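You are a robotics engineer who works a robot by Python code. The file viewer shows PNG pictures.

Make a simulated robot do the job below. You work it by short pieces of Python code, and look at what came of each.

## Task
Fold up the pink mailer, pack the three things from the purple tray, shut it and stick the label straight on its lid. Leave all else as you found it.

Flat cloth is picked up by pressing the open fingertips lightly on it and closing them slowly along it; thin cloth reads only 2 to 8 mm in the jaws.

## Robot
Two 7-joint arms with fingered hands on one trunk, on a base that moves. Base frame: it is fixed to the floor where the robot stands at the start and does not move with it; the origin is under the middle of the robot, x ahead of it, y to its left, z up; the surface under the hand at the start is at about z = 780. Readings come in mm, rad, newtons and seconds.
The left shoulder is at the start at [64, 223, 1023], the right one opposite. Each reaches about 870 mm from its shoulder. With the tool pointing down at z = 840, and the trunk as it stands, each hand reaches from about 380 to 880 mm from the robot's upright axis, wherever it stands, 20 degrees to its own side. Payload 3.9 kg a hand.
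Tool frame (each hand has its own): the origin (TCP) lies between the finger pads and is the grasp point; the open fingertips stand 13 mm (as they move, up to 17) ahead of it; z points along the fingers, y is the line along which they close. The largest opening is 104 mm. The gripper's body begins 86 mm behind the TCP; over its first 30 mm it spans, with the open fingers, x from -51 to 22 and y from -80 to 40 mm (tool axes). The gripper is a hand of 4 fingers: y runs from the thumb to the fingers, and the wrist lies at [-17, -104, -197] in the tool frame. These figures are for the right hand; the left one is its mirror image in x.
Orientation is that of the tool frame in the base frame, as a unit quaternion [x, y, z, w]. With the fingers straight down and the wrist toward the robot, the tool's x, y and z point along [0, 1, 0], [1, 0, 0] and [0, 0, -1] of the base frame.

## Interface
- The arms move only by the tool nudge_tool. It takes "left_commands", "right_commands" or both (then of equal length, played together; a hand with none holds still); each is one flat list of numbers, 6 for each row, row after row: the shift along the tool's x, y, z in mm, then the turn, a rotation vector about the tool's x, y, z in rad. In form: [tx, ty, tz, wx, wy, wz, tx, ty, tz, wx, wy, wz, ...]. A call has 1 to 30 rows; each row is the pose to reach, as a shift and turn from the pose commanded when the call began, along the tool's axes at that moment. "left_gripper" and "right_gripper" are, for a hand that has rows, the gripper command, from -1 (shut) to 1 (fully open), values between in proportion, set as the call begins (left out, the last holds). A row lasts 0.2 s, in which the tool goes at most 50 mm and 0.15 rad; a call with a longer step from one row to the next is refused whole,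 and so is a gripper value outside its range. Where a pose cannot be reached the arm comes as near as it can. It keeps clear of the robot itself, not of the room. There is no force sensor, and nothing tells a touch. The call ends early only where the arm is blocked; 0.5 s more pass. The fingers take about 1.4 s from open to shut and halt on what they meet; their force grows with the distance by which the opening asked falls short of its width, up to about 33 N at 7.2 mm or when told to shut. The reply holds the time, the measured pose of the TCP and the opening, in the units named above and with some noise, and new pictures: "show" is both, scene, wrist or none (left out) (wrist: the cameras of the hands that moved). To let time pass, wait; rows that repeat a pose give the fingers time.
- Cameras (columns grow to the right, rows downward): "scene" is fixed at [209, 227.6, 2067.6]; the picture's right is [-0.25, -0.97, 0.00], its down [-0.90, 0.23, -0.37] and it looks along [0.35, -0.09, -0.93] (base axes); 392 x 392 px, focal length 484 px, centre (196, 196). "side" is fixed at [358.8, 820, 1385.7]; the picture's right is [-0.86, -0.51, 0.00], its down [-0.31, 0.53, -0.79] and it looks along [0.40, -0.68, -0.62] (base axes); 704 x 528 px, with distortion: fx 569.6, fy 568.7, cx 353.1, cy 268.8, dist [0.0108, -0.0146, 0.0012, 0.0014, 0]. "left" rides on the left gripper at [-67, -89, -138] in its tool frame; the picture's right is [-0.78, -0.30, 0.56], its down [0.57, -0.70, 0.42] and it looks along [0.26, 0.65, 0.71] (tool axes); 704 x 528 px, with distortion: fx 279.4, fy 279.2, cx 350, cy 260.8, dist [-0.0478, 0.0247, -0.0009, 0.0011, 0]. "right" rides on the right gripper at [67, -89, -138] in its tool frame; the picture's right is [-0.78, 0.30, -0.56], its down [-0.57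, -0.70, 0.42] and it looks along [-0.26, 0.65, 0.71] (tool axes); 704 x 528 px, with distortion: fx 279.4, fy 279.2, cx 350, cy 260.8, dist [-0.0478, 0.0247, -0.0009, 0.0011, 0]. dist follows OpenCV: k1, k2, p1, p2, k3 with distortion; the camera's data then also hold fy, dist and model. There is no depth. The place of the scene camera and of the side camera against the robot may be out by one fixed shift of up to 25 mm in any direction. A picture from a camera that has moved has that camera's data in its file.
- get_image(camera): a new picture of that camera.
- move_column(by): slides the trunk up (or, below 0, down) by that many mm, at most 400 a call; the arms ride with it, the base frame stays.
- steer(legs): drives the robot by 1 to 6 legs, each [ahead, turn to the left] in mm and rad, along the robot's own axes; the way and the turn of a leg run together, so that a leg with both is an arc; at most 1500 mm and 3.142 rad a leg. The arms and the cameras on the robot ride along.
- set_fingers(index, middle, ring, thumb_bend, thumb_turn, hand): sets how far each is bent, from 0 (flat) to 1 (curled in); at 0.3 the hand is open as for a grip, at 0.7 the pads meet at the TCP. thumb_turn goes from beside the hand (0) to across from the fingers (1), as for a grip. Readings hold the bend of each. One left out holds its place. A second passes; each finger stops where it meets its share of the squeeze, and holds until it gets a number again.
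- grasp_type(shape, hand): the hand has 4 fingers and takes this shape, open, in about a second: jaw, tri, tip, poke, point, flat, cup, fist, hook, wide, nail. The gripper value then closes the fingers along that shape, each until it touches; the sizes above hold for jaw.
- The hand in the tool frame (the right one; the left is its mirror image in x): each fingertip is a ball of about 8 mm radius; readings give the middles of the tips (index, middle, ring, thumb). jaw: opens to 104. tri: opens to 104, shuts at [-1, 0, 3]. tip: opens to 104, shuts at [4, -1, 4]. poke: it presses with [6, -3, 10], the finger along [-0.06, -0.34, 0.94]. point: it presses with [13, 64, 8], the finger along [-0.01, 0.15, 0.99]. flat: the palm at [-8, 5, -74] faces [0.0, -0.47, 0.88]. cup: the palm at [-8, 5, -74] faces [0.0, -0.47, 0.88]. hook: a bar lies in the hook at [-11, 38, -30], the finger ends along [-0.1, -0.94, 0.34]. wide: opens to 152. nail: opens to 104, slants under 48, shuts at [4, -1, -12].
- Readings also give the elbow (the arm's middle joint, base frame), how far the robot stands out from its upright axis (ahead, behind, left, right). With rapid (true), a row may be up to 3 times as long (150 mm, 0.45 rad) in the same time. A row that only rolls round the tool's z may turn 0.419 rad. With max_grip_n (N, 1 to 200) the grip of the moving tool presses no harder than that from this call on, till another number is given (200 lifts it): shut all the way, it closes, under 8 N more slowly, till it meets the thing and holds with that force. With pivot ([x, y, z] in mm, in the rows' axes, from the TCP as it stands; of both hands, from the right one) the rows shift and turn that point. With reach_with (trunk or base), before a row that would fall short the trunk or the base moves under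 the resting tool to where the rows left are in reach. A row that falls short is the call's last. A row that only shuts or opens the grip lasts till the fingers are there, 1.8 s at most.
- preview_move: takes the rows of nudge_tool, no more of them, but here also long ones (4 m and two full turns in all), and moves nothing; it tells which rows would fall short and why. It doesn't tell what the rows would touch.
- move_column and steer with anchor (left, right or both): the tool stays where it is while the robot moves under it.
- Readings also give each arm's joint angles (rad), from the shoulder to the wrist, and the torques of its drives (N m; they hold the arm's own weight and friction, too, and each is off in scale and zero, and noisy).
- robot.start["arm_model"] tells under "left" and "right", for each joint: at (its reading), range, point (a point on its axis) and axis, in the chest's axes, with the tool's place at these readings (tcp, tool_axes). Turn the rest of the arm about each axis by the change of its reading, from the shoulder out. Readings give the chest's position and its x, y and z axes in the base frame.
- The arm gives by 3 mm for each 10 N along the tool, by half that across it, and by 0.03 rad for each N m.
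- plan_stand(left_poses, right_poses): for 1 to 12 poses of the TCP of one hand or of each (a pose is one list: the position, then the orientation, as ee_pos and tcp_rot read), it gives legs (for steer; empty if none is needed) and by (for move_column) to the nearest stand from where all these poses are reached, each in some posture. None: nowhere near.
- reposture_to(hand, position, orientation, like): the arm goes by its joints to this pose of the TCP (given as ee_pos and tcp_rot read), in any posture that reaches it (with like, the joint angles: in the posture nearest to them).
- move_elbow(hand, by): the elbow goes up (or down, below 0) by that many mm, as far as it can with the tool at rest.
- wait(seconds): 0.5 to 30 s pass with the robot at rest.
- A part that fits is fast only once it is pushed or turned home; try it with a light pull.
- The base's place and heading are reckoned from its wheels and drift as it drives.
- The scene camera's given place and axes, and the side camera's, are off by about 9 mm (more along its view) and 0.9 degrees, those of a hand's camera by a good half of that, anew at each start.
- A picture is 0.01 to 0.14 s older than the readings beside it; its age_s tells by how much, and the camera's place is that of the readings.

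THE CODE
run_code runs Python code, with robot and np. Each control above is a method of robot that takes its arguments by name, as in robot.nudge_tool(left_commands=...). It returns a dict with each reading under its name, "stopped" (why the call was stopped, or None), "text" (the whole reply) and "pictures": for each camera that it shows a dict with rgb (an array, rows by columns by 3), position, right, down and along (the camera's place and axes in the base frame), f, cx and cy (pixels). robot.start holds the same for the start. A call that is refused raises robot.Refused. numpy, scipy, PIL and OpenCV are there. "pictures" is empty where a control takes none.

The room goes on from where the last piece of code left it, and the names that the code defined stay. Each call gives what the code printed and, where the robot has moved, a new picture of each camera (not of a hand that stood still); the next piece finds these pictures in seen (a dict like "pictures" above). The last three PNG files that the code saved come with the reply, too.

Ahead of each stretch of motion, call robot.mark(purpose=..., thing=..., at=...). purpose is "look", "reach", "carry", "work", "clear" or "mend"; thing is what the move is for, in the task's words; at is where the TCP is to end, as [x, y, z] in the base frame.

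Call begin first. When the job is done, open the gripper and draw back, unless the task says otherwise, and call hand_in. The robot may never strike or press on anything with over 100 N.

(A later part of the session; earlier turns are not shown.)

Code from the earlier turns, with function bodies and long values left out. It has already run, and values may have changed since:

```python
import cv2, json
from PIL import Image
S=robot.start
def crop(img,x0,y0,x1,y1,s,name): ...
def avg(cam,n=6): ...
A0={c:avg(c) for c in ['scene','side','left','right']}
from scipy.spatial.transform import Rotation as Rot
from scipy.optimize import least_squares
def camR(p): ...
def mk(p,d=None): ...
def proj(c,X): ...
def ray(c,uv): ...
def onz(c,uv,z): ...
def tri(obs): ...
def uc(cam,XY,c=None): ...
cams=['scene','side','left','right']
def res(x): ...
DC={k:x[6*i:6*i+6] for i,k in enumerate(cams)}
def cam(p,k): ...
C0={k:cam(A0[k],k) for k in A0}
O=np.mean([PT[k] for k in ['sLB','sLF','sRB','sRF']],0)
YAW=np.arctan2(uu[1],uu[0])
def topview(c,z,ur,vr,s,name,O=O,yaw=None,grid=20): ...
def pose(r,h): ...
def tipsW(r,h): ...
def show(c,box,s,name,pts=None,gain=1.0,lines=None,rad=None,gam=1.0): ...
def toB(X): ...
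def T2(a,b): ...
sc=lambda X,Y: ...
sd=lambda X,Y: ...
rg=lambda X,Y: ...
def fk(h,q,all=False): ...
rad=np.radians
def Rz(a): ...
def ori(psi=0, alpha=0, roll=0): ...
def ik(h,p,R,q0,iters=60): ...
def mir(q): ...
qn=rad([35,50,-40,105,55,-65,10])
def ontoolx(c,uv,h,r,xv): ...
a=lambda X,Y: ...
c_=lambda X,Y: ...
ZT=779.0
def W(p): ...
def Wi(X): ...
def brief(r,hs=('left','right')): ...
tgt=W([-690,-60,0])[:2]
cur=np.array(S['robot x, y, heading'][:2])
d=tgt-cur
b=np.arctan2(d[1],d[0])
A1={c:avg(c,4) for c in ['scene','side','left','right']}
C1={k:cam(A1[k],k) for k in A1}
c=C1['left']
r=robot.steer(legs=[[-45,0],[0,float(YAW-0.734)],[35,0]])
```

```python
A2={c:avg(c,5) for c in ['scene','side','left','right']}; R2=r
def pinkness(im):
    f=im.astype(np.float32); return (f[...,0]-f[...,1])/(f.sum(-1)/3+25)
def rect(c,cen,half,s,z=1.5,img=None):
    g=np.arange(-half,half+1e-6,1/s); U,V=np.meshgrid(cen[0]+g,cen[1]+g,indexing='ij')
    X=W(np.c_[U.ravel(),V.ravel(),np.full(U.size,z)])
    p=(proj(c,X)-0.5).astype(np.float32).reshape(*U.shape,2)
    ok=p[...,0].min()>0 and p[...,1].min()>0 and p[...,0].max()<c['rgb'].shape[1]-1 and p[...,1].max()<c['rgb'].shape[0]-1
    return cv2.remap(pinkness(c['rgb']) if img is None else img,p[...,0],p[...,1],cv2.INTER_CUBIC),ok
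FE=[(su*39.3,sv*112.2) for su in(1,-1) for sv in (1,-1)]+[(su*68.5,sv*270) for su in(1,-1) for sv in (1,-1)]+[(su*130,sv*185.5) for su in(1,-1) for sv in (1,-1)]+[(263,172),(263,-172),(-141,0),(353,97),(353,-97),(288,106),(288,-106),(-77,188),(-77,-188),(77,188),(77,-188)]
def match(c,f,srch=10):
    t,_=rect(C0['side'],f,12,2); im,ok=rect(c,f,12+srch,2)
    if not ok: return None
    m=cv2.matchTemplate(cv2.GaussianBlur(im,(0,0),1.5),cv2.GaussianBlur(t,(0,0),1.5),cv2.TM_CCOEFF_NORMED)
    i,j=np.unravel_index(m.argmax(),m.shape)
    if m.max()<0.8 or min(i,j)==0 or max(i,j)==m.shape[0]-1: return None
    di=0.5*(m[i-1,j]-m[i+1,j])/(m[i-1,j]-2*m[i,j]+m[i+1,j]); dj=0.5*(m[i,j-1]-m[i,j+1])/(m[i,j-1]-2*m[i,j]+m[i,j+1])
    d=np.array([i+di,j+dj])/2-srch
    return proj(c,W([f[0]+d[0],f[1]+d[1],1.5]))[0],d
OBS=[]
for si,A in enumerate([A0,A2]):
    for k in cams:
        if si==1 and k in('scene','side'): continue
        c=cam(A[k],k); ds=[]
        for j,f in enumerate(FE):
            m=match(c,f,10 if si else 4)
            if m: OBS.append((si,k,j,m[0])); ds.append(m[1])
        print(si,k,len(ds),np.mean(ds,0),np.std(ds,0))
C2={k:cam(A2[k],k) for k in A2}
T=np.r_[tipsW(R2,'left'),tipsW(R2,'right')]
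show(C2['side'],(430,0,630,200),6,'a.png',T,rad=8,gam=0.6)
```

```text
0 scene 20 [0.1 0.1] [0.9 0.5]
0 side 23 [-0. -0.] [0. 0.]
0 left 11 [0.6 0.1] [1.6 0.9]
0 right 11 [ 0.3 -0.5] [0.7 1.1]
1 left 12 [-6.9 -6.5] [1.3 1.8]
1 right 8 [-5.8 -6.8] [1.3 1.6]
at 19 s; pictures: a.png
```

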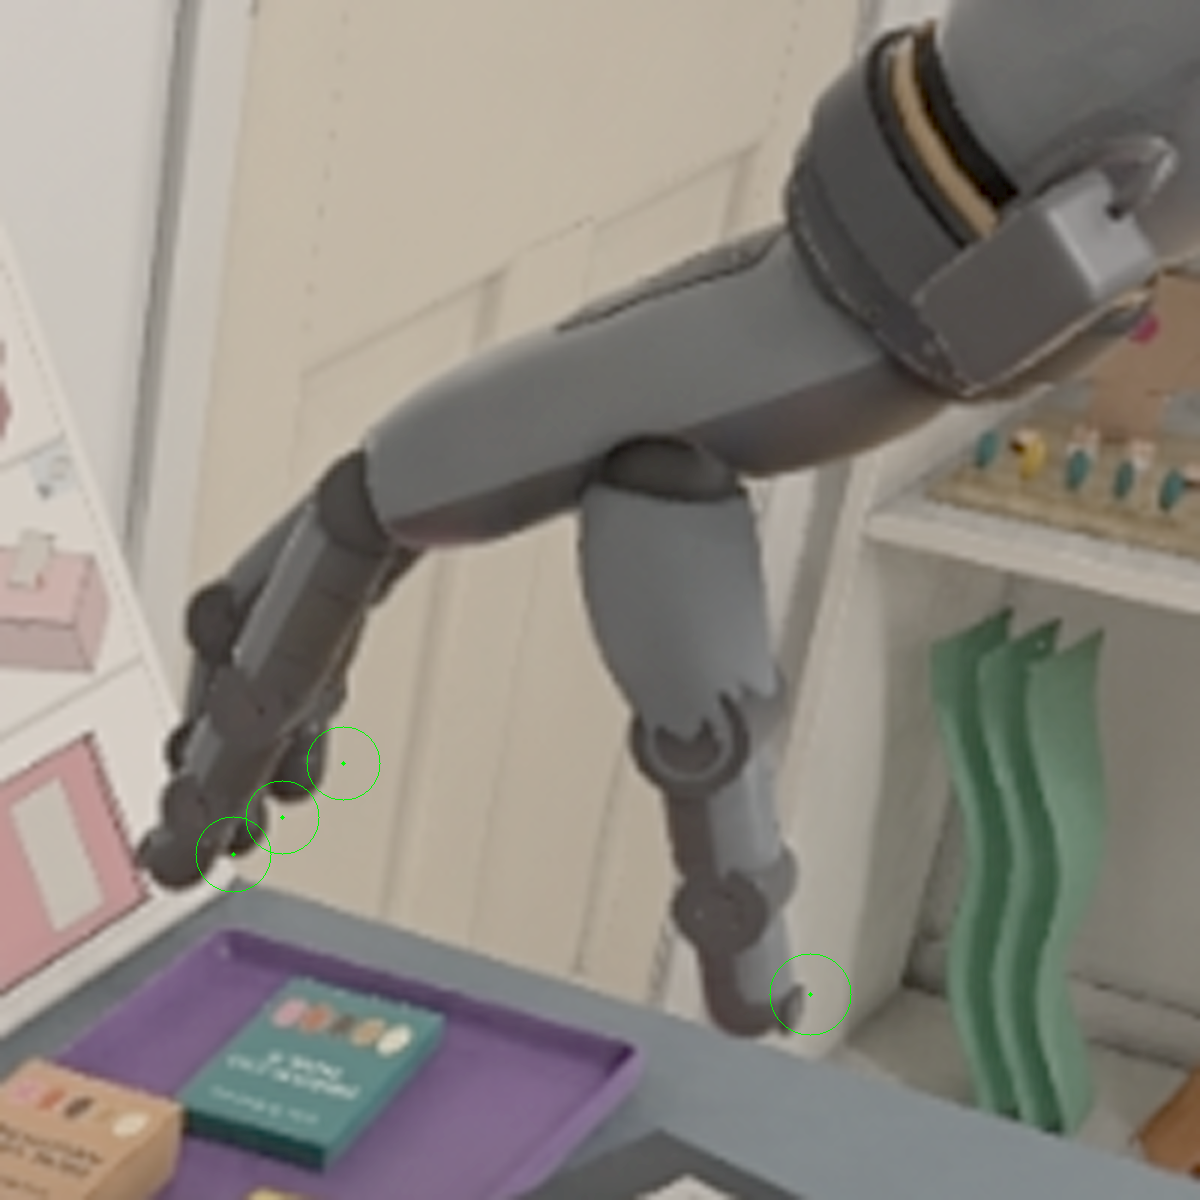

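```python
O0=np.r_[O,ZT]; RY0=Rz(np.degrees(YAW))
TIP=[(1,'side','right',0,(430+178/6,852/6),0.7),(1,'side','right',1,(430+230/6,820/6),1),(1,'side','right',2,(430+290/6,764/6),0.7),(1,'side','right',3,(430+745/6,994/6),0.7),
(0,'side','right',0,(470+119/6,990/6),1),(0,'side','right',3,(470+571/6,1068/6),1),(0,'side','left',2,(430+116/5,350+668/5),1),
(0,'left','left',0,(170+845/5,170+365/5),1),(0,'left','left',1,(170+738/5,170+442/5),1),(0,'left','left',3,(170+1072/5,170+1177/5),1.5),
(0,'right','right',0,(290+365/5,180+335/5),1.5),(0,'right','right',1,(290+480/5,180+420/5),1),(0,'right','right',2,(290+612/5,180+495/5),1),(0,'right','right',3,(290+148/5,180+1228/5),1.5)]
AS=[A0,A2]; RS=[S,R2]
def drift(X,d): # reading frame -> true frame
    return (np.asarray(X)-O0)@Rz(np.degrees(d[2])).T+O0+[d[0],d[1],0]
def unpack(x):
    D={k:x[6*i:6*i+6] for i,k in enumerate(cams)}; dr=x[25:28]; Cs={}
    for si in (0,1):
        for k in cams:
            c=mk(AS[si][k],D[k])
            if si==1 and k in('left','right'): c['t']=drift(c['t'],dr); c['R']=Rz(np.degrees(dr[2]))@c['R']
            Cs[si,k]=c
    return D,dr,Cs
def res(x):
    D,dr,Cs=unpack(x); z=x[24]; r=[]
    Pp=x[28:].reshape(-1,2)
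    for si,k,j,uv in OBS:
        X=O0+RY0@np.r_[Pp[j],z-ZT]; r+=list((proj(Cs[si,k],X)[0]-uv)/0.5)
    for si,k,h,i,uv,sg in TIP:
        X=tipsW(RS[si],h)[i]
        if si==1: X=drift(X,dr)
        r+=list((proj(Cs[si,k],X)[0]-uv)/sg)
    for i,k in enumerate(cams):
        s=(15,0.012) if i<2 else (3,0.006)
        r+=list(x[6*i:6*i+3]/s[0])+list(x[6*i+3:6*i+6]/s[1])
    r.append((z-781.5)/3)
    return np.array(r)
x0=np.r_[np.concatenate([DC[k] for k in cams]),780.5,6,6,0,np.array(FE).ravel()]
sol=least_squares(res,x0,x_scale='jac',loss='soft_l1'); x=sol.x
D,dr,Cs=unpack(x)
print('cost',sol.cost,len(sol.fun),'z',x[24],'drift',dr[:2],np.degrees(dr[2]))
for k in cams: print(k,D[k][:3],np.degrees(D[k][3:]))
print(sol.fun[2*len(OBS):2*len(OBS)+2*len(TIP)])
Pp=x[28:].reshape(-1,2); print((Pp-np.array(FE)).mean(0),(Pp-np.array(FE)).std(0)); print(Pp[:4])
cov=np.linalg.inv(sol.jac.T@sol.jac); print('sd z,drift',np.sqrt(np.diag(cov))[24:28])
```

```text
cost 21.735187998050215 223 z 781.0849206749386 drift [8.9 4.4] 0.47800897119947555
scene [  8.8 -11.4   4.6] [ 0.6  0.1 -0.9]
side [  5.5 -10.7   8.9] [ 0.2 -0.5  0.2]
left [-1.5 -0.3 -5.8] [-0.2  0.5  0. ]
right [-4.6 -2.8  3.4] [-0.1  0.3  0.2]
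[ 0.3  0.7 -0.2 -0.4 -0.1 -0.1  1.4 -0.4  0.3 -0.5  0.1 -0.  -0.4  0.1  0.4  0.1  0.4 -0.4 -0.4  0.2  0.1 -0.1 -0.2 -1.2 -0.8  0.5  0.3 -0.7]
[0.8 1.1] [0.7 0.5]
[[  40.7  112.6]
 [  39.6 -111.2]
 [ -39.4  113.1]
 [ -39.1 -111.2]]
sd z,drift [0.9 0.6 0.6 0. ]
at 19 s; pictures: none, as the robot has not moved
```

```python
from scipy.spatial.transform import Slerp
from scipy.interpolate import PchipInterpolator
DC=D; ZT=779.6
Ot=O0+RY0@np.array([0.2,0.8,0]); Ot[2]=ZT
FIX={k:(RY0.T@(Cs[0,k]['t']-Ot),RY0.T@Cs[0,k]['R']) for k in('scene','side')}
Rd=Rz(np.degrees(dr[2]))
TF=dict(O=Rd.T@(Ot-O0-[dr[0],dr[1],0])+O0,R=Rd.T@RY0)
def gc(p,k):
    c=mk(p,DC[k])
    if k in FIX: c['t'],c['R']=FIX[k]
    else: c['t']=Wi(c['t']); c['R']=TF['R'].T@c['R']
    return c
def snap(ks=('scene','side','left','right'),n=3): return {k:gc(avg(k,n),k) for k in ks}
def hp(r,h):
    p,R=pose(r,h); return Wi(p),TF['R'].T@R
def tips(r,h): return Wi(tipsW(r,h))
CMD={}; LAST={'r':r}
def sync(r,hs=('left','right')):
    for h in hs: CMD[h]=hp(r,h)
    LAST['r']=r
sync(r)
def at(tip,off,R): return (np.asarray(tip,float)-R@np.asarray(off,float),R)
def rows_of(h,poses):
    p0,R0=CMD[h]; out=[]
    for p,R in poses: out+=list(R0.T@(p-p0))+list(Rot.from_matrix(R0.T@R).as_rotvec())
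    return [float(v) for v in out]
def path(h,wps,step=30,astep=0.12,n=None,start=None,smooth=True,ease=True):
    P=[start or CMD[h]]+list(wps)
    d=[max(np.linalg.norm(P[i+1][0]-P[i][0])/step,np.linalg.norm(Rot.from_matrix(P[i][1].T@P[i+1][1]).as_rotvec())/astep,1e-3) for i in range(len(P)-1)]
    s=np.r_[0,np.cumsum(d)]
    N=n or max(1,int(np.ceil(s[-1]*(1.2 if ease else 1))))
    t=np.arange(1,N+1)/N
    if ease: t=t-0.25*np.sin(2*np.pi*t)/(2*np.pi)
    t=np.clip(t*s[-1],0,s[-1])
    pp=np.array([p for p,_ in P])
    X=PchipInterpolator(s,pp)(t) if smooth else np.c_[[np.interp(t,s,pp[:,i]) for i in range(3)]].T
    Rs=Slerp(s,Rot.from_matrix([R for _,R in P]))(t).as_matrix()
    return list(zip(X,Rs))
def run(left=None,right=None,lg=None,rg=None,quiet=False,**kw):
    L={h:list(v) for h,v in (('left',left),('right',right)) if v}
    N=max(len(v) for v in L.values())
    for h in L: L[h]+=[L[h][-1]]*(N-len(L[h]))
    for i in range(0,N,30):
        a=dict(kw)
        for h in L: a[h+'_commands']=rows_of(h,L[h][i:i+30])
        if i==0:
            if lg is not None: a['left_gripper']=lg
            if rg is not None: a['right_gripper']=rg
        r=robot.nudge_tool(**a); LAST['r']=r
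        if r['stopped']:
            print('STOPPED',r['stopped']); sync(r,L); break
        for h in L: CMD[h]=L[h][min(i+29,N-1)]
    if not quiet: rep(r,L)
    return r
def rep(r,hs=('left','right')):
    for h in hs:
        p,R=hp(r,h); e=np.degrees(Rot.from_matrix(R@CMD[h][1].T).as_rotvec())
        print(h,'tcp',p,'err',p-CMD[h][0],'aerr',e,'gap',r[h+'_finger_gap'],'q',np.degrees(r[h+'_joint angles']).round(),'elb',Wi(r[h+'_elbow']).round())
        print('    tips',tips(r,h).round(1).tolist(),'bend',r[h+'_bend'])
def prev(left=None,right=None):
    a={}
    for h,v in (('left',left),('right',right)):
        if v:
            if len(v)>30: v=[v[int(i)] for i in np.linspace(0,len(v)-1,30)]
            a[h+'_commands']=rows_of(h,v)
    print(robot.preview_move(**a)['text'][:900])
def mark(purpose,thing,p): robot.mark(purpose=purpose,thing=thing,at=[float(v) for v in W(p)])
def chest(r=None):
    r=r or LAST['r']; return Wi(r['chest position']),TF['R'].T@np.array(r['chest axes']).T
def ikT(h,P,q0=None):
    c,Rc=chest(); q,e,ea,J,mg=ik(h,Rc.T@(P[0]-c),Rc.T@P[1],qn if q0 is None else q0)
    return q,e,ea,J@Rc.T+c,mg
Pr=at((30,-215,90),(15,100,-20),ori(65,0))
q,e,ea,J,mg=ikT('right',Pr); print(np.degrees(q),e,ea,J[3],J[5],chest())
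mark('reach','back wall of the pink mailer',Pr[0])
r=robot.grasp_type(shape='flat',hand='right'); print(r['right_bend'],r['right_fingertips'])
r=robot.reposture_to(hand='right',position=[float(v) for v in W(Pr[0])],orientation=[float(v) for v in Rot.from_matrix(TF['R']@Pr[1]).as_quat()],like=[float(v) for v in q])
print(r['stopped']); CMD['right']=Pr; LAST['r']=r; rep(r)
```

```text
[ 49.1  46.7 -37.3  72.4  88.3 -68.2 -44.5] 0.0015581985577473273 0.0006654737358328209 [-374.3 -479.2  271.3] [ -27.5 -413.7  266.6] (array([-674.8,  -93.8,  372.3]), array([[ 1., -0., -0.],
       [ 0.,  1.,  0.],
       [ 0.,  0.,  1.]]))
[0.0, 0.04, 0.06, 0.32, 0.06] [[16.4, 94.5, -23.5], [-10.7, 100.0, -14.2], [-38.3, 90.7, -17.2], [50.5, 51.3, -44.3]]
None
left tcp [-301.9  384.3  263.5] err [ 1.5 -0.3  0.5] aerr [0. 0. 0.] gap 103.7 q [-18.  53.  51. 135.  73. -97.  10.] elb [-666.  374.  222.]
    tips [[-243.1, 373.1, 260.4], [-241.7, 395.1, 260.2], [-241.4, 419.4, 263.5], [-361.8, 383.8, 262.0]] bend [0.3, 0.3, 0.3, 0.3, 0.98]
right tcp [   1.3 -312.7   69.5] err [-0.1 -0.7 -0.5] aerr [0. 0. 0.] gap 95.9 q [ 48.  46. -36.  73.  87. -69. -44.] elb [-375. -478.  269.]
    tips [[27.3, -220.8, 94.3], [55.7, -222.1, 88.2], [77.0, -241.6, 92.9], [-12.0, -245.0, 115.5]] bend [0.0, 0.0, 0.0, 0.7, 0.0]
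at 25 s; pictures: scene, right, side
```

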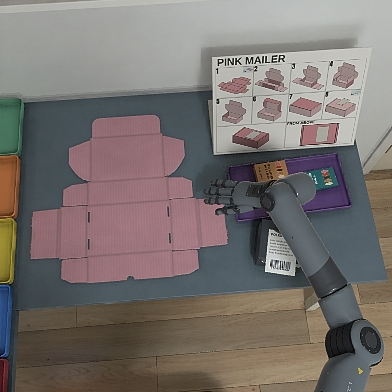

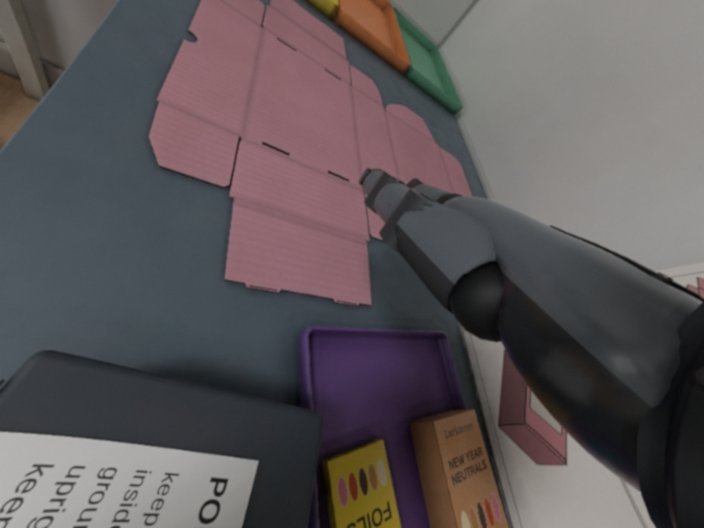

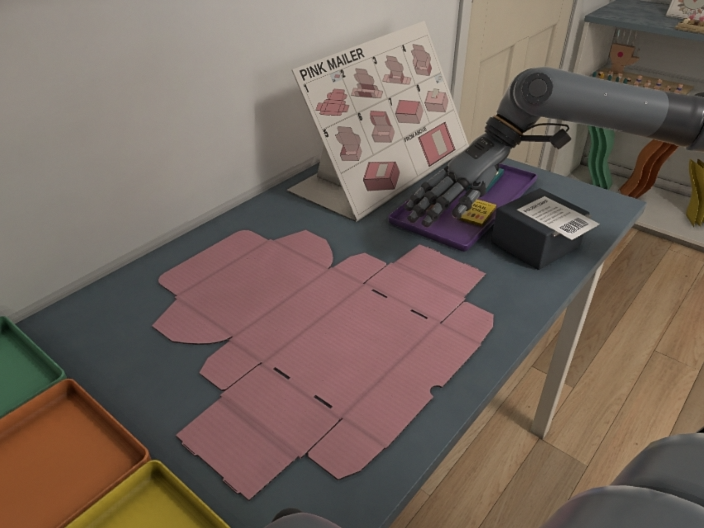

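```python
print(r['right_fingertips'])
C=snap(); 
def seg(a,b,r0,r1,n=5): return [(np.array(a)+(np.array(b)-np.array(a))*t,r0+(r1-r0)*t) for t in np.linspace(0,1,n)]
MCP=[np.array([14,28,-75.]),np.array([-10.5,32,-73.]),np.array([-34,27,-76.])]
LEN=[84,90,84]
def finger(m,t,L,sgn=1):
    t=np.array(t,float); d=t-m; n=np.linalg.norm(d); e=d/n
    side=np.cross(e,[1,0,0]); side/=np.linalg.norm(side)   # dorsal side
    hgt=np.sqrt(max((L/2)**2-(n/2)**2,0))*0.95
    k=m+d*0.5+side*hgt*sgn
    return seg(m,k,11,9.5,6)+seg(k,t,9.5,8,6)
def handmodel(ft,h,aside=None):
    ft=np.array(ft,float)*([1,1,1] if h=='right' else [-1,1,1]); L=[]
    for i in range(3): L+=finger(MCP[i],ft[i],LEN[i])
    tb=np.array([4,-22,-86.]); t=ft[3]
    if t[0]>25:
        tb=np.array([22,-20,-92.]); k=np.array([42,15,-72.])
    else:
        d=t-tb; n=np.linalg.norm(d); side=-np.cross(d/n,[1,0,0]); k=tb+d*0.5+side*np.sqrt(max(48**2-(n/2)**2,0))*0.9
    L+=seg(tb,k,17,12,5)+seg(k,t,11,8,6)
    for xx in (10,-12,-34): L+=seg((xx,22,-80),(xx*0.6-7,-45,-122),15,17,5)
    L+=seg((-17,-60,-138),(-17,-72,-153),42,42,2)+seg((-17,-85,-170),(-17,-104,-197),48,52,2)
    L+=seg((67,-89,-138),(72,-102,-152),17,17,2)+seg((20,-75,-155),(62,-100,-152),8,8,4)
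    P=np.array([p for p,_ in L])*([1,1,1] if h=='right' else [-1,1,1]); return P,np.array([q for _,q in L])
def overlay(c,box,s,name,r,hs,gam=0.7,lines=None):
    im=show(c,box,s,None,gam=gam,lines=lines)
    for h in hs:
        P,rr=handmodel(r[h+'_fingertips'],h); p,R=hp(r,h); X=p+P@R.T
        for x_,q_ in zip(X,rr):
            d=(x_-c['t'])@c['R'][:,2]
            if d<60: continue
            uv=(proj(c,x_)[0]-box[:2])*s
            if np.abs(uv).max()<5000: cv2.circle(im,(int(uv[0]),int(uv[1])),int(q_*c['K'][0,0]/d*s),(0,255,0),1)
    Image.fromarray(im).save(name)
overlay(C['side'],(390,60,590,240),6,'a.png',r,['right'])
overlay(C['scene'],(190,160,330,240),9,'b.png',r,['right'])
show(C['side'],(390,130,520,240),9,'c.png',gam=0.7)
```

```text
[[15.2, 94.3, -24.8], [-11.1, 105.1, -18.7], [-38.6, 96.4, -23.4], [40.6, 55.8, -46.0]]
at 25 s; pictures: a.png, b.png, c.png
```

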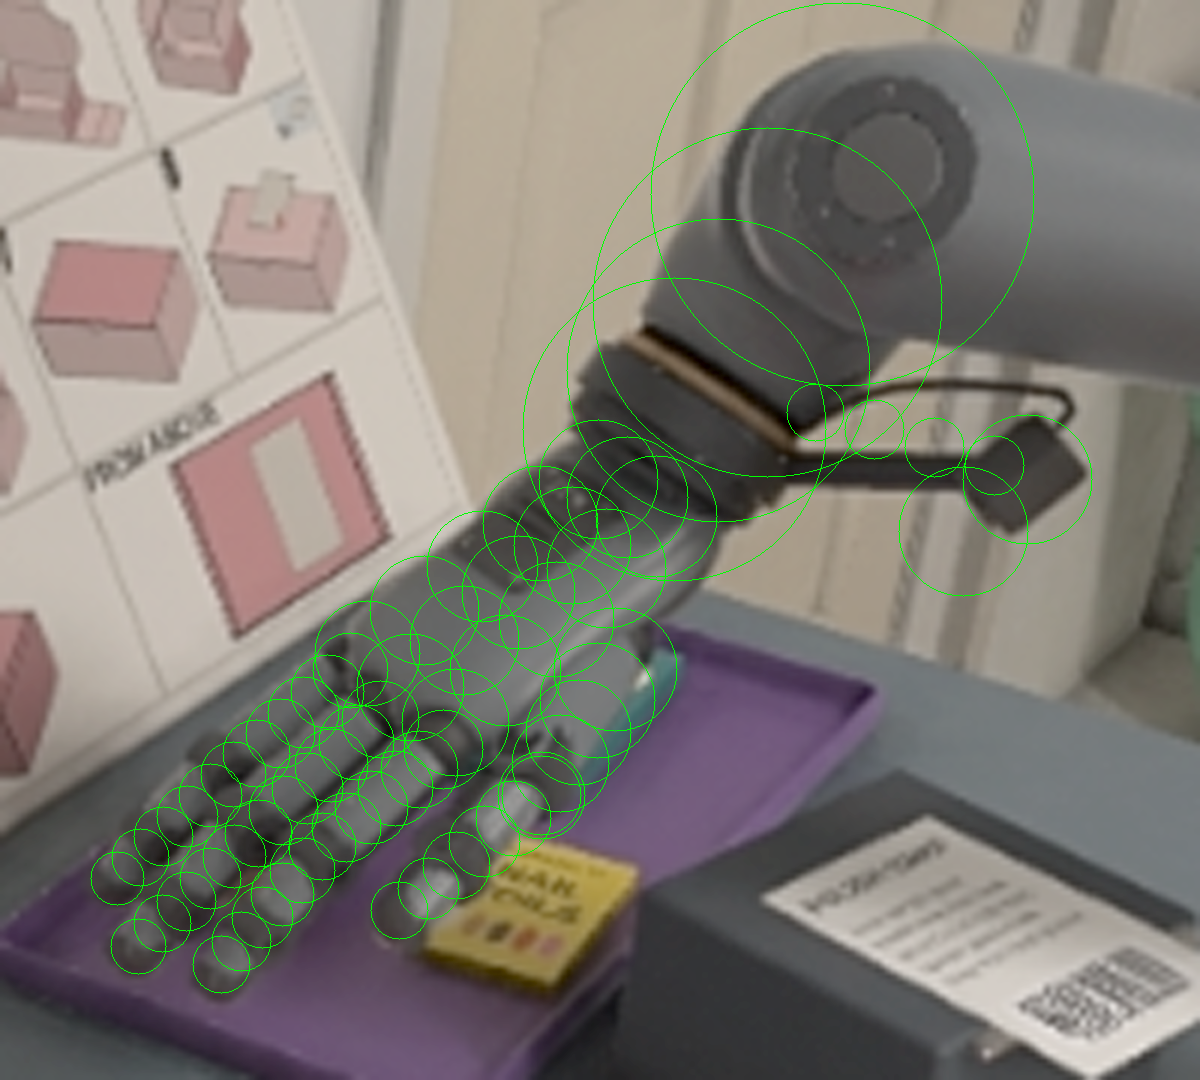

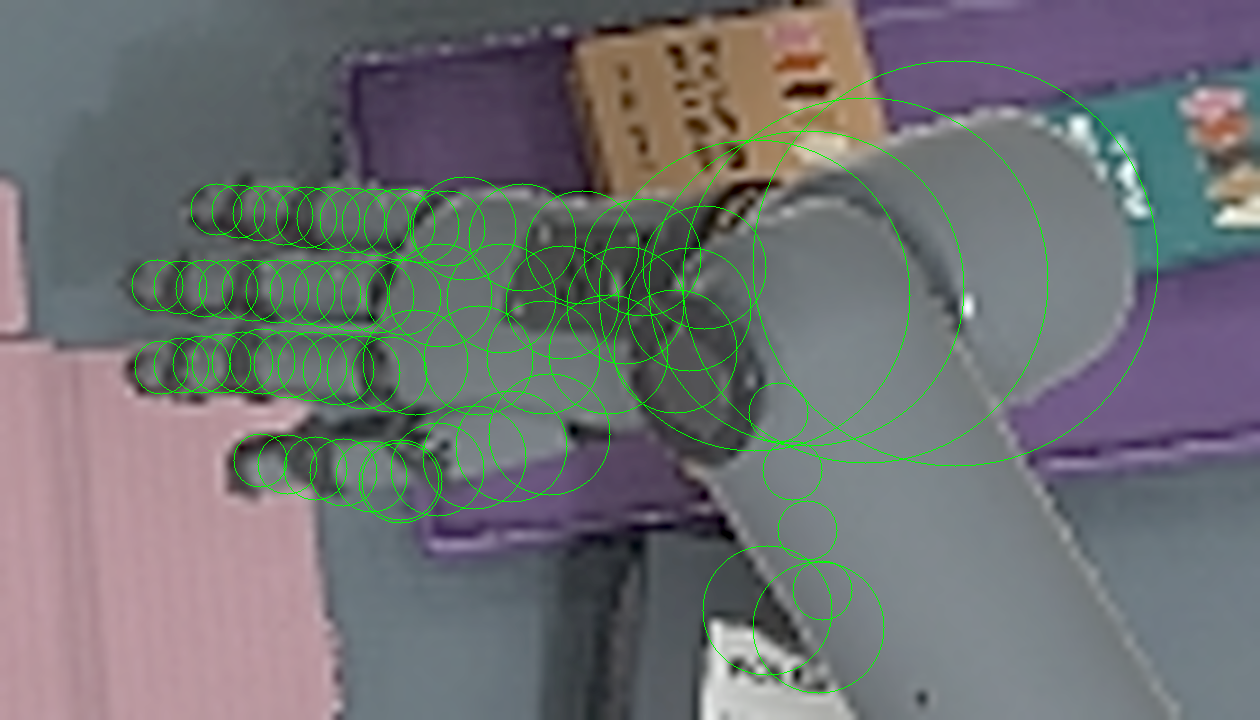

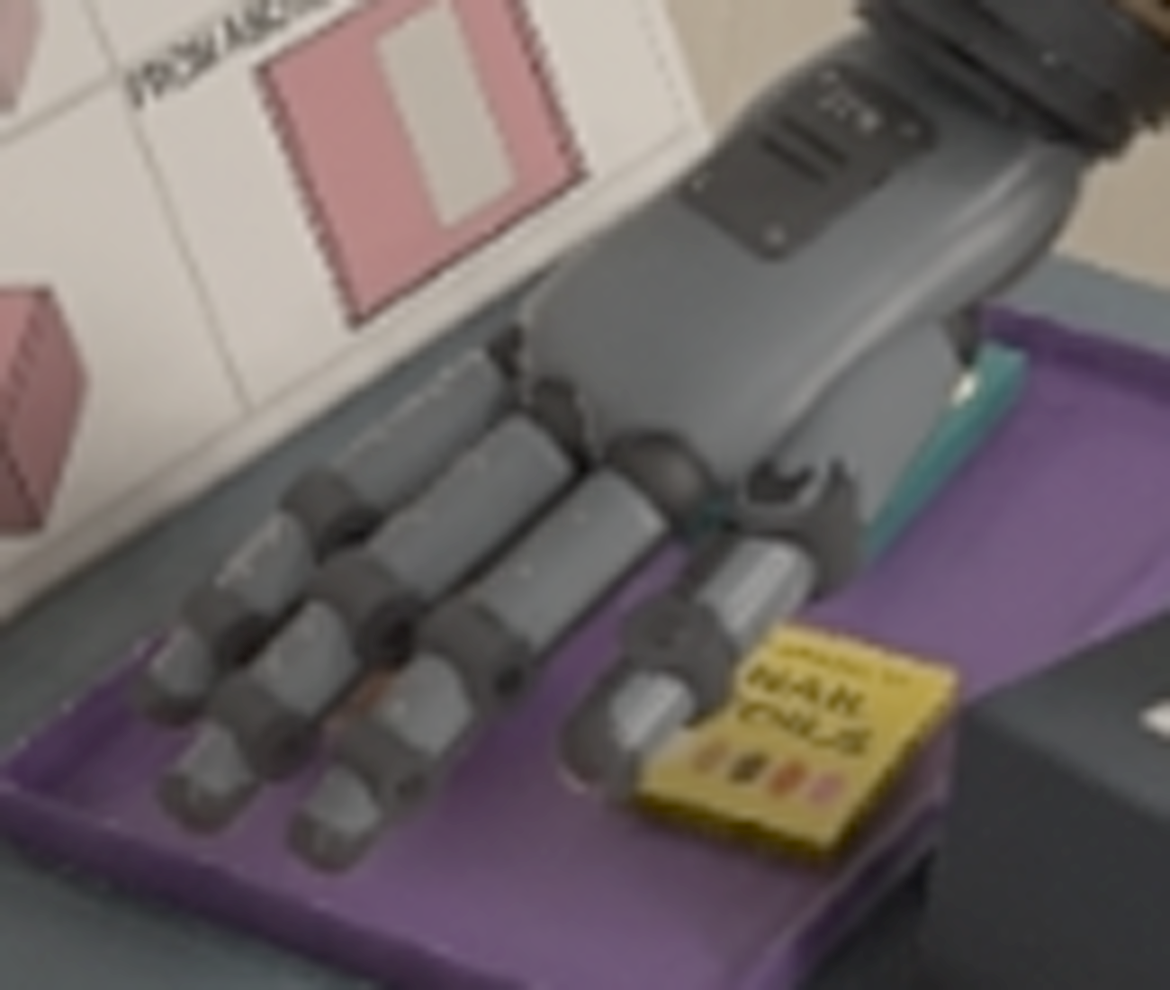

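```python
def mv(poly): return [(u,-v) for u,v in poly]
def mu(poly): return [(-u,v) for u,v in poly]
ear=[(78,115),(146,115),(143,160),(130,185.5),(78,185.5)]
dust=[(149,107),(152,120),(162,138),(185,157),(210,171.5),(263,171.5),(285,107)]
ow=[(-76,118),(76,118),(76,192),(-76,192)]; tp=[(-72,192),(72,192),(72,199),(-72,199)]; iw=[(-72,199),(72,199),(68.5,270),(-68.5,270)]
X_,Y_=np.array([1.,0,0]),np.array([0,1.,0])
PAN={'base':(None,None,None,[(-74,-118),(74,-118),(74,118),(-74,118)]),
'F':('base',(-74,0),Y_,[(-74,-115),(-74,115),(-147,115),(-147,-115)]),'B':('base',(74,0),-Y_,[(74,-115),(74,115),(147,115),(147,-115)]),
'eFL':('F',(0,115),X_,mu(ear)),'eFR':('F',(0,-115),-X_,mv(mu(ear))),'eBL':('B',(0,115),X_,ear),'eBR':('B',(0,-115),-X_,mv(ear)),
'oL':('base',(0,118),X_,ow),'tL':('oL',(0,192),X_,tp),'iL':('tL',(0,199),X_,iw),
'oR':('base',(0,-118),-X_,mv(ow)),'tR':('oR',(0,-192),-X_,mv(tp)),'iR':('tR',(0,-199),-X_,mv(iw)),
'lid':('B',(147,0),-Y_,[(147,-107),(147,107),(292,107),(292,-107)]),'tuck':('lid',(292,0),-Y_,[(292,-103),(292,103),(342,103),(354,96),(359,84),(359,-84),(354,-96),(342,-103)]),
'dL':('lid',(0,107),X_,dust),'dR':('lid',(0,-107),-X_,mv(dust))}
def boxT(st):
    R=Rz(st.get('yaw',0)); t=np.array([st.get('u',0),st.get('v',0),0.8])
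    if st.get('tilt',0):
        Rt=Rot.from_rotvec(-Y_*rad(st['tilt'])).as_matrix(); pv=np.array([-203.,0,0]); t=pv+Rt@(t-pv); R=Rt@R
    Tm={'base':(R,t)}
    for n,(pa,hp_,ax,poly) in PAN.items():
        if pa is None: continue
        Rp,tp_=Tm[pa]; Rl=Rot.from_rotvec(ax*rad(st.get(n,0))).as_matrix(); c=np.r_[hp_,0.]
        Tm[n]=(Rp@Rl,tp_+Rp@(c-Rl@c))
    return Tm
def bp(st,n,p):
    R,t=boxT(st)[n]; p=np.array(p,float)
    if len(p)==2: p=np.r_[p,0]
    return t+R@p
def boxlines(st,only=None):
    Tm=boxT(st); return [np.array([Tm[n][1]+Tm[n][0]@np.r_[p,0] for p in PAN[n][3]+PAN[n][3][:1]]) for n in PAN if only is None or n in only]
def clear(st,h,P,ft=None,thr=12):
    S_,rr=handmodel(ft if ft is not None else LAST['r'][h+'_fingertips'],h); X=P[0]+S_@P[1].T; out={}
    for n,(R,t) in boxT(st).items():
        Y=(X-t)@R; poly=np.array(PAN[n][3],np.float32)
        d2=np.array([max(0,-cv2.pointPolygonTest(poly,(float(y[0]),float(y[1])),True)) for y in Y])
        d=np.hypot(d2,Y[:,2])-rr-0.8; i=d.argmin()
        if d[i]<thr: out[n]=(round(float(d[i]),1),PART[i],'in' if Y[i,2]>0 else 'out')
    on=X[:,0]+rr>-203
    dz=np.where(on,np.where(X[:,0]>-203,X[:,2],np.hypot(X[:,0]+203,np.maximum(X[:,2],0)))-rr,99)
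    if dz.min()<thr: out['table']=(round(float(dz.min()),1),PART[dz.argmin()])
    return out
PART=['i%d'%i for i in range(12)]+['m%d'%i for i in range(12)]+['r%d'%i for i in range(12)]+['t%d'%i for i in range(11)]+['palm']*15+['flange']*2+['wrist']*2+['cam']*6
ST={}
MIDL=(10.4,60.2,3.3)
Rh=ori(0,3)
Pa=at((-62,0,45),MIDL,Rh); Pb=at((-62,0,12),MIDL,Rh)
mark('reach','floor of the pink mailer',Pb[0])
r=robot.set_fingers(thumb_turn=0,thumb_bend=0.7,hand='left'); LAST['r']=r
pl=path('left',[at((-130,130,130),MIDL,Rh),Pa,Pb],step=40); prev(left=pl)
r=run(left=pl)
Pc=at((-62,0,6.5),MIDL,Rh)
r=run(left=path('left',[Pc],step=2,ease=False))
```

```text
left hand would fall short: row 5, 6, 7, 12, 13, 14, 15, 16 (row 5: joint 1, 4 at its end (1 is at the shoulder); short by 25.0 mm and 0.0 rad; another posture of the arm reaches the last pose; with reach_with the robot looks for a place from which the rows are in reach)
left fingertips at the last pose, as now bent (base frame): [[600.0, 274.0, 792.0], [605.0, 296.0, 791.0], [608.0, 320.0, 795.0], [525.0, 242.0, 801.0]]
left tcp [-121.9  -12.1   13.2] err [ 0.4 -1.7  1.1] aerr [0.3 0.  0.2] gap 95.0 q [ 11.  12. -34. 107.  -9. -78.  40.] elb [-520.  170.   96.]
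    tips [[-63.1, -23.5, 13.1], [-61.6, -1.5, 13.1], [-61.4, 22.8, 16.6], [-110.2, -104.2, 73.4]] bend [0.3, 0.3, 0.3, 0.76, 0.0]
left tcp [-121.5  -11.4   10.8] err [ 0.8 -1.   4.2] aerr [ 0.1 -0.7  0.1] gap 95.0 q [ 11.  12. -34. 107. -10. -77.  40.] elb [-522.  174.   98.]
    tips [[-62.7, -22.8, 11.5], [-61.2, -0.8, 11.4], [-61.0, 23.5, 14.8], [-110.7, -103.3, 71.4]] bend [0.3, 0.3, 0.3, 0.76, 0.0]
at 32 s; pictures: scene, left, side
```

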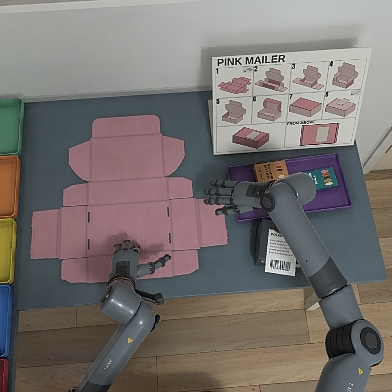

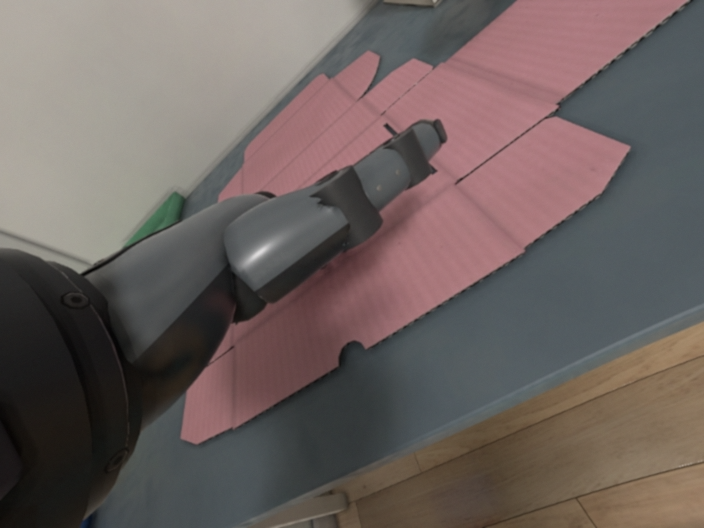

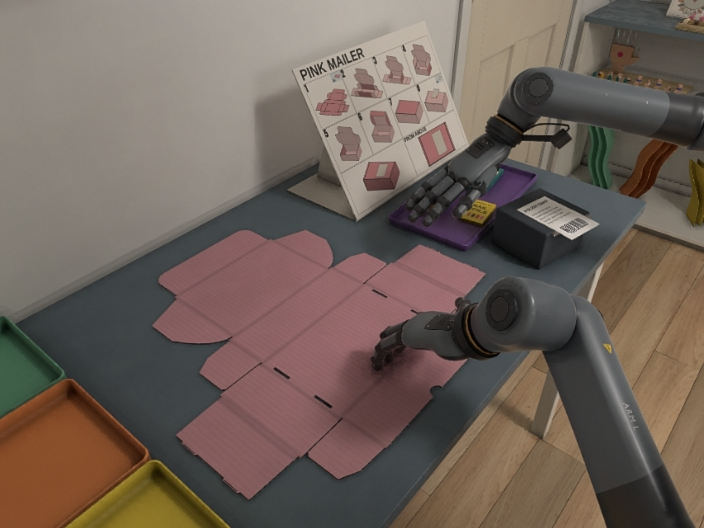

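```python
def okp(left=None,right=None):
    a={}
    for h,v in (('left',left),('right',right)):
        if v:
            if len(v)>30: v=[v[int(round(i))] for i in np.linspace(0,len(v)-1,30)]
            a[h+'_commands']=rows_of(h,v)
    t=robot.preview_move(**a)['text']
    good='fall short' not in t
    if not good: print('PREVIEW',t[:700])
    return good
Pd=at((-232,0,6.0),MIDL,Rh)
pl=path('left',[Pd],step=16)
if okp(left=pl):
    mark('work','pink mailer',Pd[0]); r=run(left=pl)
```

```text
left tcp [-291.9  -10.1    5.8] err [ 0.4  0.3 -0.3] aerr [ 0.1 -0.1 -0. ] gap 95.0 q [-16.  20. -48. 132. -26. -78.  45.] elb [-669.  206.   99.]
    tips [[-233.2, -21.8, 5.8], [-231.6, 0.2, 5.8], [-231.3, 24.5, 9.1], [-280.7, -102.1, 66.3]] bend [0.3, 0.3, 0.3, 0.76, 0.0]
at 35 s; pictures: scene, left, side
```

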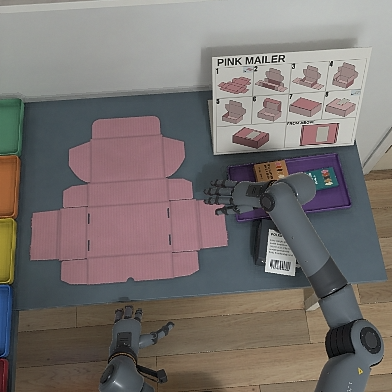

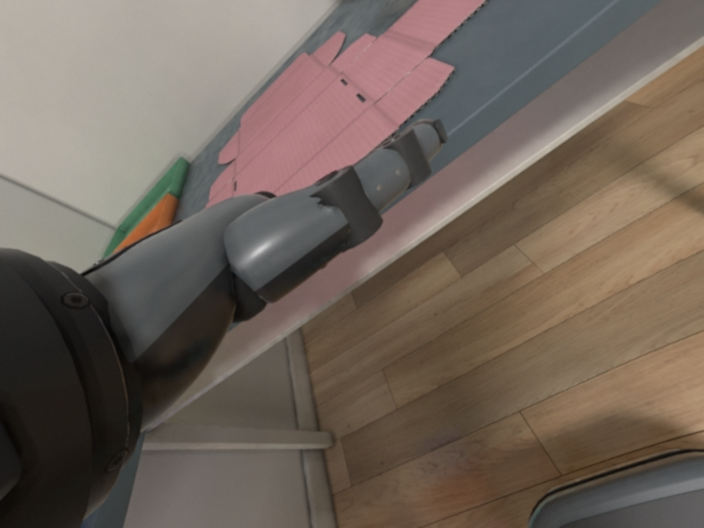

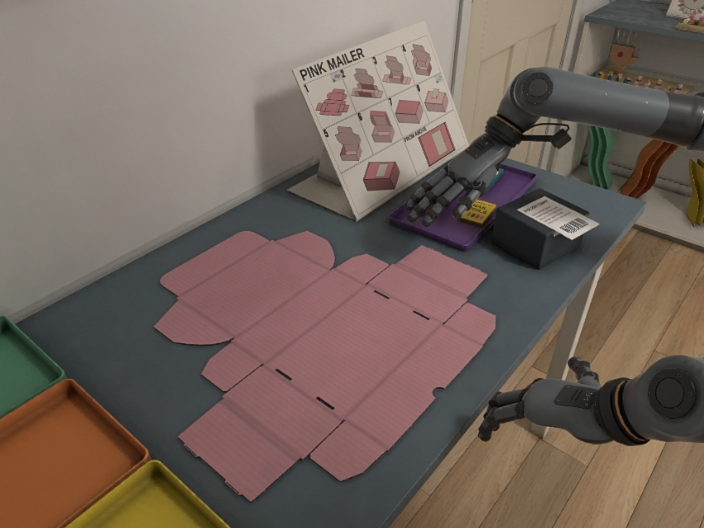

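```python
def rectT(c,cen,half,s,z=1.5):
    g=np.arange(-half,half+1e-6,1/s); U,V=np.meshgrid(cen[0]+g,cen[1]+g,indexing='ij')
    X=np.c_[U.ravel(),V.ravel(),np.full(U.size,z)]
    if ((X-c['t'])@c['R'][:,2]).min()<30: return None
    p=(proj(c,X)-0.5).astype(np.float32).reshape(*U.shape,2)
    if not(p[...,0].min()>0 and p[...,1].min()>0 and p[...,0].max()<c['rgb'].shape[1]-1 and p[...,1].max()<c['rgb'].shape[0]-1): return None
    return cv2.remap(c['rgb'].astype(np.float32),p[...,0],p[...,1],cv2.INTER_CUBIC)
SL=np.array([(su*39.3,sv*112.1) for su in(1,-1) for sv in (1,-1)])
def slots(C,st,srch=12):
    out=[]
    t=np.ones((81,25),np.float32); t[10:71,8:17]=0.2; t=cv2.GaussianBlur(t,(0,0),1.5)
    for k,c in C.items():
        for s_ in SL:
            X=bp(st,'base',s_); im=rectT(c,X[:2],20+srch,2)
            if im is None: continue
            m=cv2.matchTemplate(im[:,28:-28,0].copy(),t,cv2.TM_CCOEFF_NORMED); i,j=np.unravel_index(m.argmax(),m.shape)
            if m.max()>0.75 and 0<i<m.shape[0]-1 and 0<j<m.shape[1]-1: out.append((k,s_,X[:2]+np.array([i,j])/2-srch,m.max()))
    return out
def fitbase(C,st,srch=12,verbose=True):
    o=slots(C,st,srch)
    if len(o)<2: print('few slots',o); return st
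    f=lambda x:np.concatenate([(Rz(x[2])[:2,:2]@s_+x[:2]-p) for k,s_,p,_ in o])
    so=least_squares(f,[st.get('u',0),st.get('v',0),st.get('yaw',0)],loss='soft_l1')
    if verbose: print('base',so.x,[(k,e.round(1).tolist()) for (k,_,_,_),e in zip(o,so.fun.reshape(-1,2))])
    return dict(st,u=so.x[0],v=so.x[1],yaw=so.x[2])
C=snap(); ST=fitbase(C,ST)
FML=(11.1,105.1,-18.7); FMR=(-11.1,105.1,-18.7)
Rh=ori(-10,-10)
tipu=ST['u']-60
mark('mend','floor of the pink mailer',at((tipu,0,9),FML,Rh)[0])
r=robot.grasp_type(shape='flat',hand='left'); LAST['r']=r; print(r['left_fingertips'],tips(r,'left'))
pl=path('left',[at((-130,0,42),FML,Rh),at((tipu-4,0,26),FML,Rh),at((tipu,0,13),FML,Rh)],step=25)+[at((tipu,0,h),FML,Rh) for h in (10,7,4,3)]
print([clear(ST,'left',P,np.array(r['right_fingertips'])*[-1,1,1]) for P in pl])
if okp(left=pl): r=run(left=pl)
```

```text
base [-3.1  0.3 -0. ] [('scene', [1.0, 0.3]), ('scene', [0.9, -0.2]), ('scene', [0.5, 0.3]), ('scene', [1.4, -0.2]), ('side', [0.5, 0.3]), ('side', [0.9, 0.3]), ('side', [1.0, 0.3]), ('side', [0.9, 0.3]), ('left', [-0.5, 1.8]), ('left', [-1.6, 1.3]), ('left', [-1.6, 1.3]), ('right', [-2.0, -3.7]), ('right', [-1.1, -1.7]), ('right', [-1.5, -4.2]), ('right', [-0.6, -1.7])]
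[[-16.8, 91.7, -20.1], [11.1, 102.9, -16.0], [37.5, 95.0, -20.8], [-43.4, 55.1, -46.9]] [[-201.   -26.6   30.5]
 [-189.7    1.3   27. ]
 [-197.9   27.7   31.5]
 [-238.8  -53.4   55.4]]
[{}, {}, {}, {}, {}, {}, {}, {'base': (3.4, 'm11', 'in'), 'F': (9.8, 'm11', 'in'), 'table': (5.0, 'm11')}, {'base': (0.4, 'm11', 'in'), 'F': (8.0, 'm11', 'in'), 'table': (2.0, 'm11')}, {'base': (-2.6, 'm11', 'in'), 'F': (5.3, 'i11', 'in'), 'table': (-1.0, 'm11')}, {'base': (-5.6, 'm11', 'in'), 'F': (2.3, 'i11', 'in'), 'table': (-4.0, 'm11')}, {'base': (-6.6, 'm11', 'in'), 'F': (1.3, 'i11', 'in'), 'table': (-5.0, 'm11')}]
left tcp [-169.4    9.5    5.2] err [0.7 1.8 2.4] aerr [ 0.2 -1.  -0.1] gap 0.0 q [ 10.  15. -30. 113.   6. -88.  27.] elb [-531.  185.   95.]
    tips [[-78.4, -23.2, 11.0], [-60.1, 1.3, 9.2], [-64.2, 30.5, 13.9], [-114.5, -41.2, 42.3]] bend [0.01, 0.0, 0.01, 0.7, 0.0]
at 38 s; pictures: scene, left, side
```

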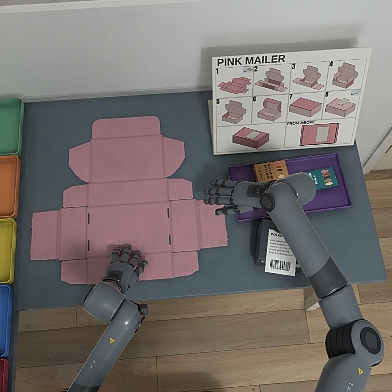

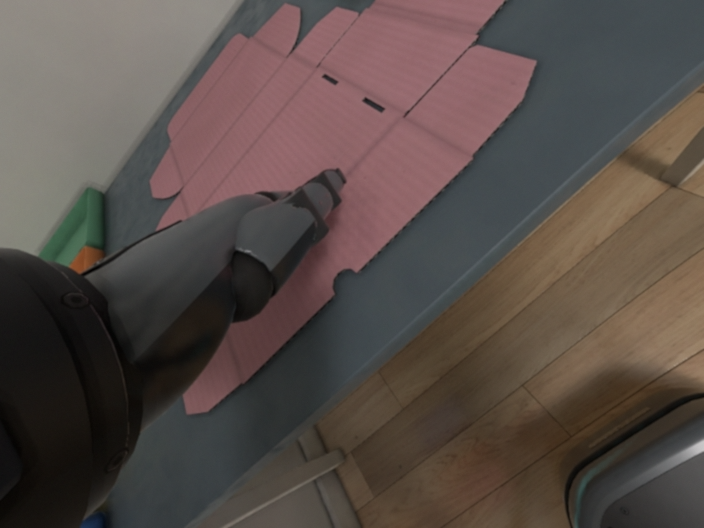

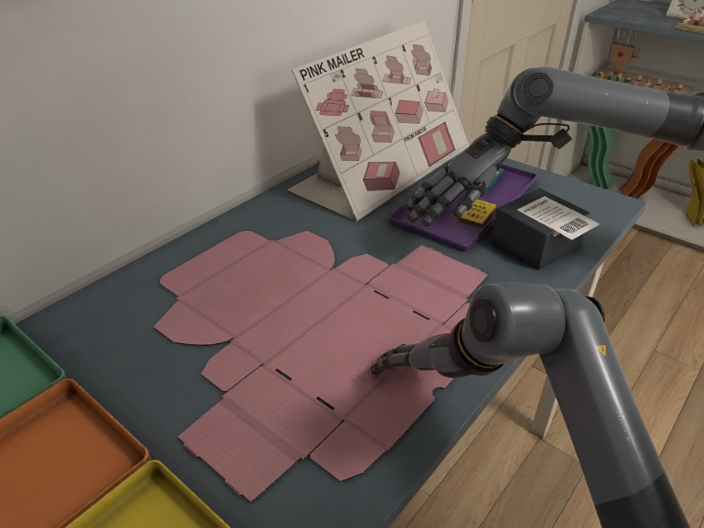

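```python
P1=at((tipu-50,0,3),FML,Rh); P2=at((-234,0,3),FML,Rh)
mark('work','pink mailer',P2[0])
if okp(left=path('left',[P2],step=16)):
    r=run(left=path('left',[P1],step=12))
    C=snap(('side','scene'),1)
    s2=fitbase(C,dict(ST,u=ST['u']-46))
    if len(slots(C,s2))>=3 and abs(s2['u']-(ST['u']-46))<10:
        ST=s2; r=run(left=path('left',[P2],step=14))
```

```text
left tcp [-217.7    7.5    4.4] err [ 2.4 -0.1  1.6] aerr [ 0.3 -1.1 -0. ] gap 0.0 q [  2.  16. -34. 122.   1. -89.  28.] elb [-573.  192.   89.]
    tips [[-126.7, -25.1, 10.3], [-108.5, -0.5, 8.6], [-112.6, 28.7, 13.3], [-163.3, -44.8, 42.0]] bend [0.01, 0.0, 0.01, 0.7, 0.0]
base [-43.7  -5.9   0.4] [('side', [0.0, -11.9]), ('side', [-0.8, 0.6]), ('scene', [0.7, 0.6])]
at 40 s; pictures: scene, left, side
```

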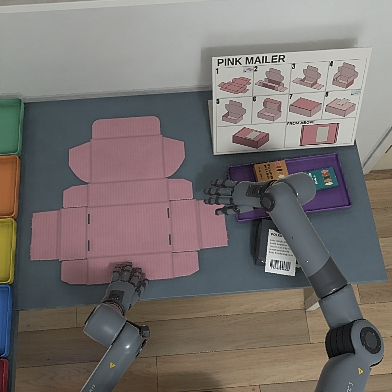

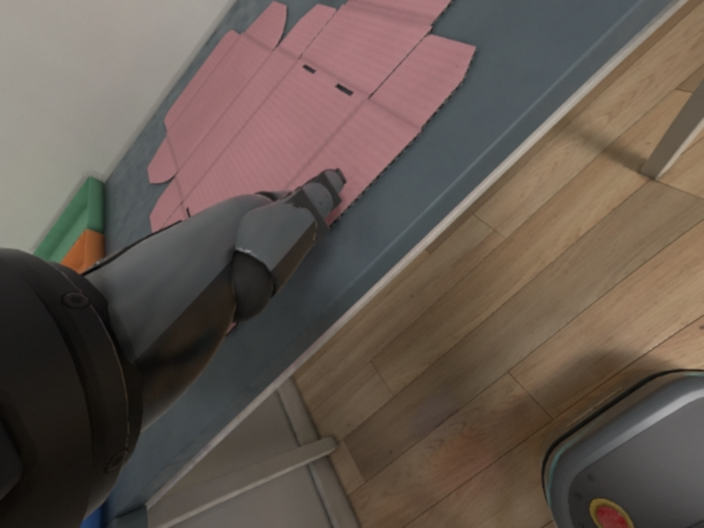

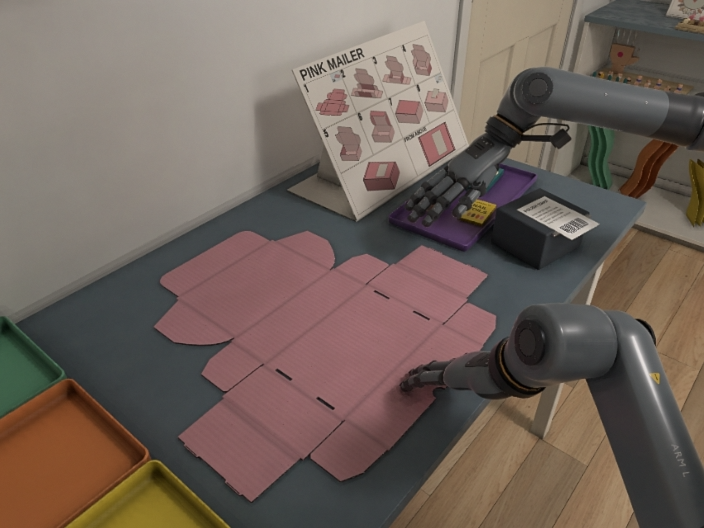

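```python
C=snap(); ST=fitbase(C,dict(ST,u=-4))
FLATR=[[15.2, 94.3, -24.8], [-11.1, 105.1, -18.7], [-38.6, 96.4, -23.4], [40.6, 55.8, -46.0]]
FLATL=(np.array(FLATR)*[-1,1,1]).tolist()
NAILR=[[8,28,-10],[-11,58,3],[-35,58,0],[0,-28,-10]]
def hh(Pl,fl,Pr,fr):
    a,ra=handmodel(fl,'left'); b,rb=handmodel(fr,'right')
    A=Pl[0]+a@Pl[1].T; B=Pr[0]+b@Pr[1].T
    d=np.linalg.norm(A[:,None]-B[None],axis=2)-ra[:,None]-rb[None]; i,j=np.unravel_index(d.argmin(),d.shape)
    return round(float(d.min())),PART[i],PART[j]
Rh=ori(-45,-25); PH=at((ST['u']+38,70,9.5),FML,Rh)
print([clear(dict(ST,F=t),'left',PH,FLATL) for t in (90,115,130)])
q,e,ea,J,mg=ikT('left',PH,LAST['r']['left_joint angles']); print(np.degrees(q),e,mg,J[3],J[5])
for th in (0,60,90,130):
    tip=bp(dict(ST,F=th),'F',(-150,-55,8)); P=at(tip,(0,-28,-10),ori(0,30))
    q,e,ea,J,mg=ikT('right',P); print(th,tip,hh(PH,FLATL,P,NAILR),clear(dict(ST,F=th),'right',P,NAILR),np.degrees(q).round(),round(e),J[3],J[5])
```

```text
base [-3.8  0.5 -0.1] [('scene', [0.8, 0.6]), ('scene', [0.1, 0.1]), ('scene', [0.3, 0.2]), ('scene', [0.1, 0.2]), ('side', [0.3, 0.6]), ('side', [0.1, 0.6]), ('side', [0.8, 0.7]), ('side', [0.6, 0.7]), ('left', [0.6, 0.1]), ('left', [0.1, 0.2]), ('right', [-2.2, -3.4]), ('right', [-1.4, -1.4]), ('right', [-1.2, -3.8]), ('right', [-1.4, -1.8])]
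[{'base': (-0.1, 'm11', 'in'), 'table': (1.5, 'm11')}, {'base': (-0.1, 'm11', 'in'), 'F': (4.1, 't8', 'in'), 'table': (1.5, 'm11')}, {'base': (-0.1, 'm11', 'in'), 'F': (-3.5, 't10', 'in'), 'table': (1.5, 'm11')}]
[ 45.8  38.6 -37.2  78.3  59.1 -85.4 -12.5] 0.00748594351269048 29.600997543179037 [-376.7  264.9  236.1] [-43.  155.  259.3]
0 [-153.9  -54.4    8.8] (108, 't8', 'i5') {'F': (-0.3, 't10', 'in'), 'table': (0.8, 't10')} [ 14.  12. -57.  95. -45. -64.  76.] 0 [-510.5 -350.8   96.3] [-313.5  -71.2  132.1]
60 [-108.9  -54.4   70.6] (100, 't8', 'i11') {'F': (-0.3, 't10', 'in')} [ 25.  14. -55.  97. -33. -69.  71.] 0 [-456.3 -350.4  118.9] [-268.5  -71.2  193.9]
90 [-69.9 -54.5  76.8] (93, 'cam', 'cam') {'F': (-1.8, 't9', 'out')} [ 31.  14. -53.  91. -29. -67.  72.] 0 [-429.  -345.1  134.6] [-229.5  -71.2  200.1]
130 [-22.9 -54.5  53.9] (81, 'cam', 'cam') {'F': (-7.6, 't9', 'out')} [ 36.  12. -53.  78. -28. -59.  76.] 0 [-408.5 -330.6  148.3] [-182.5  -71.3  177.2]
at 40 s; pictures: none, as the robot has not moved
```

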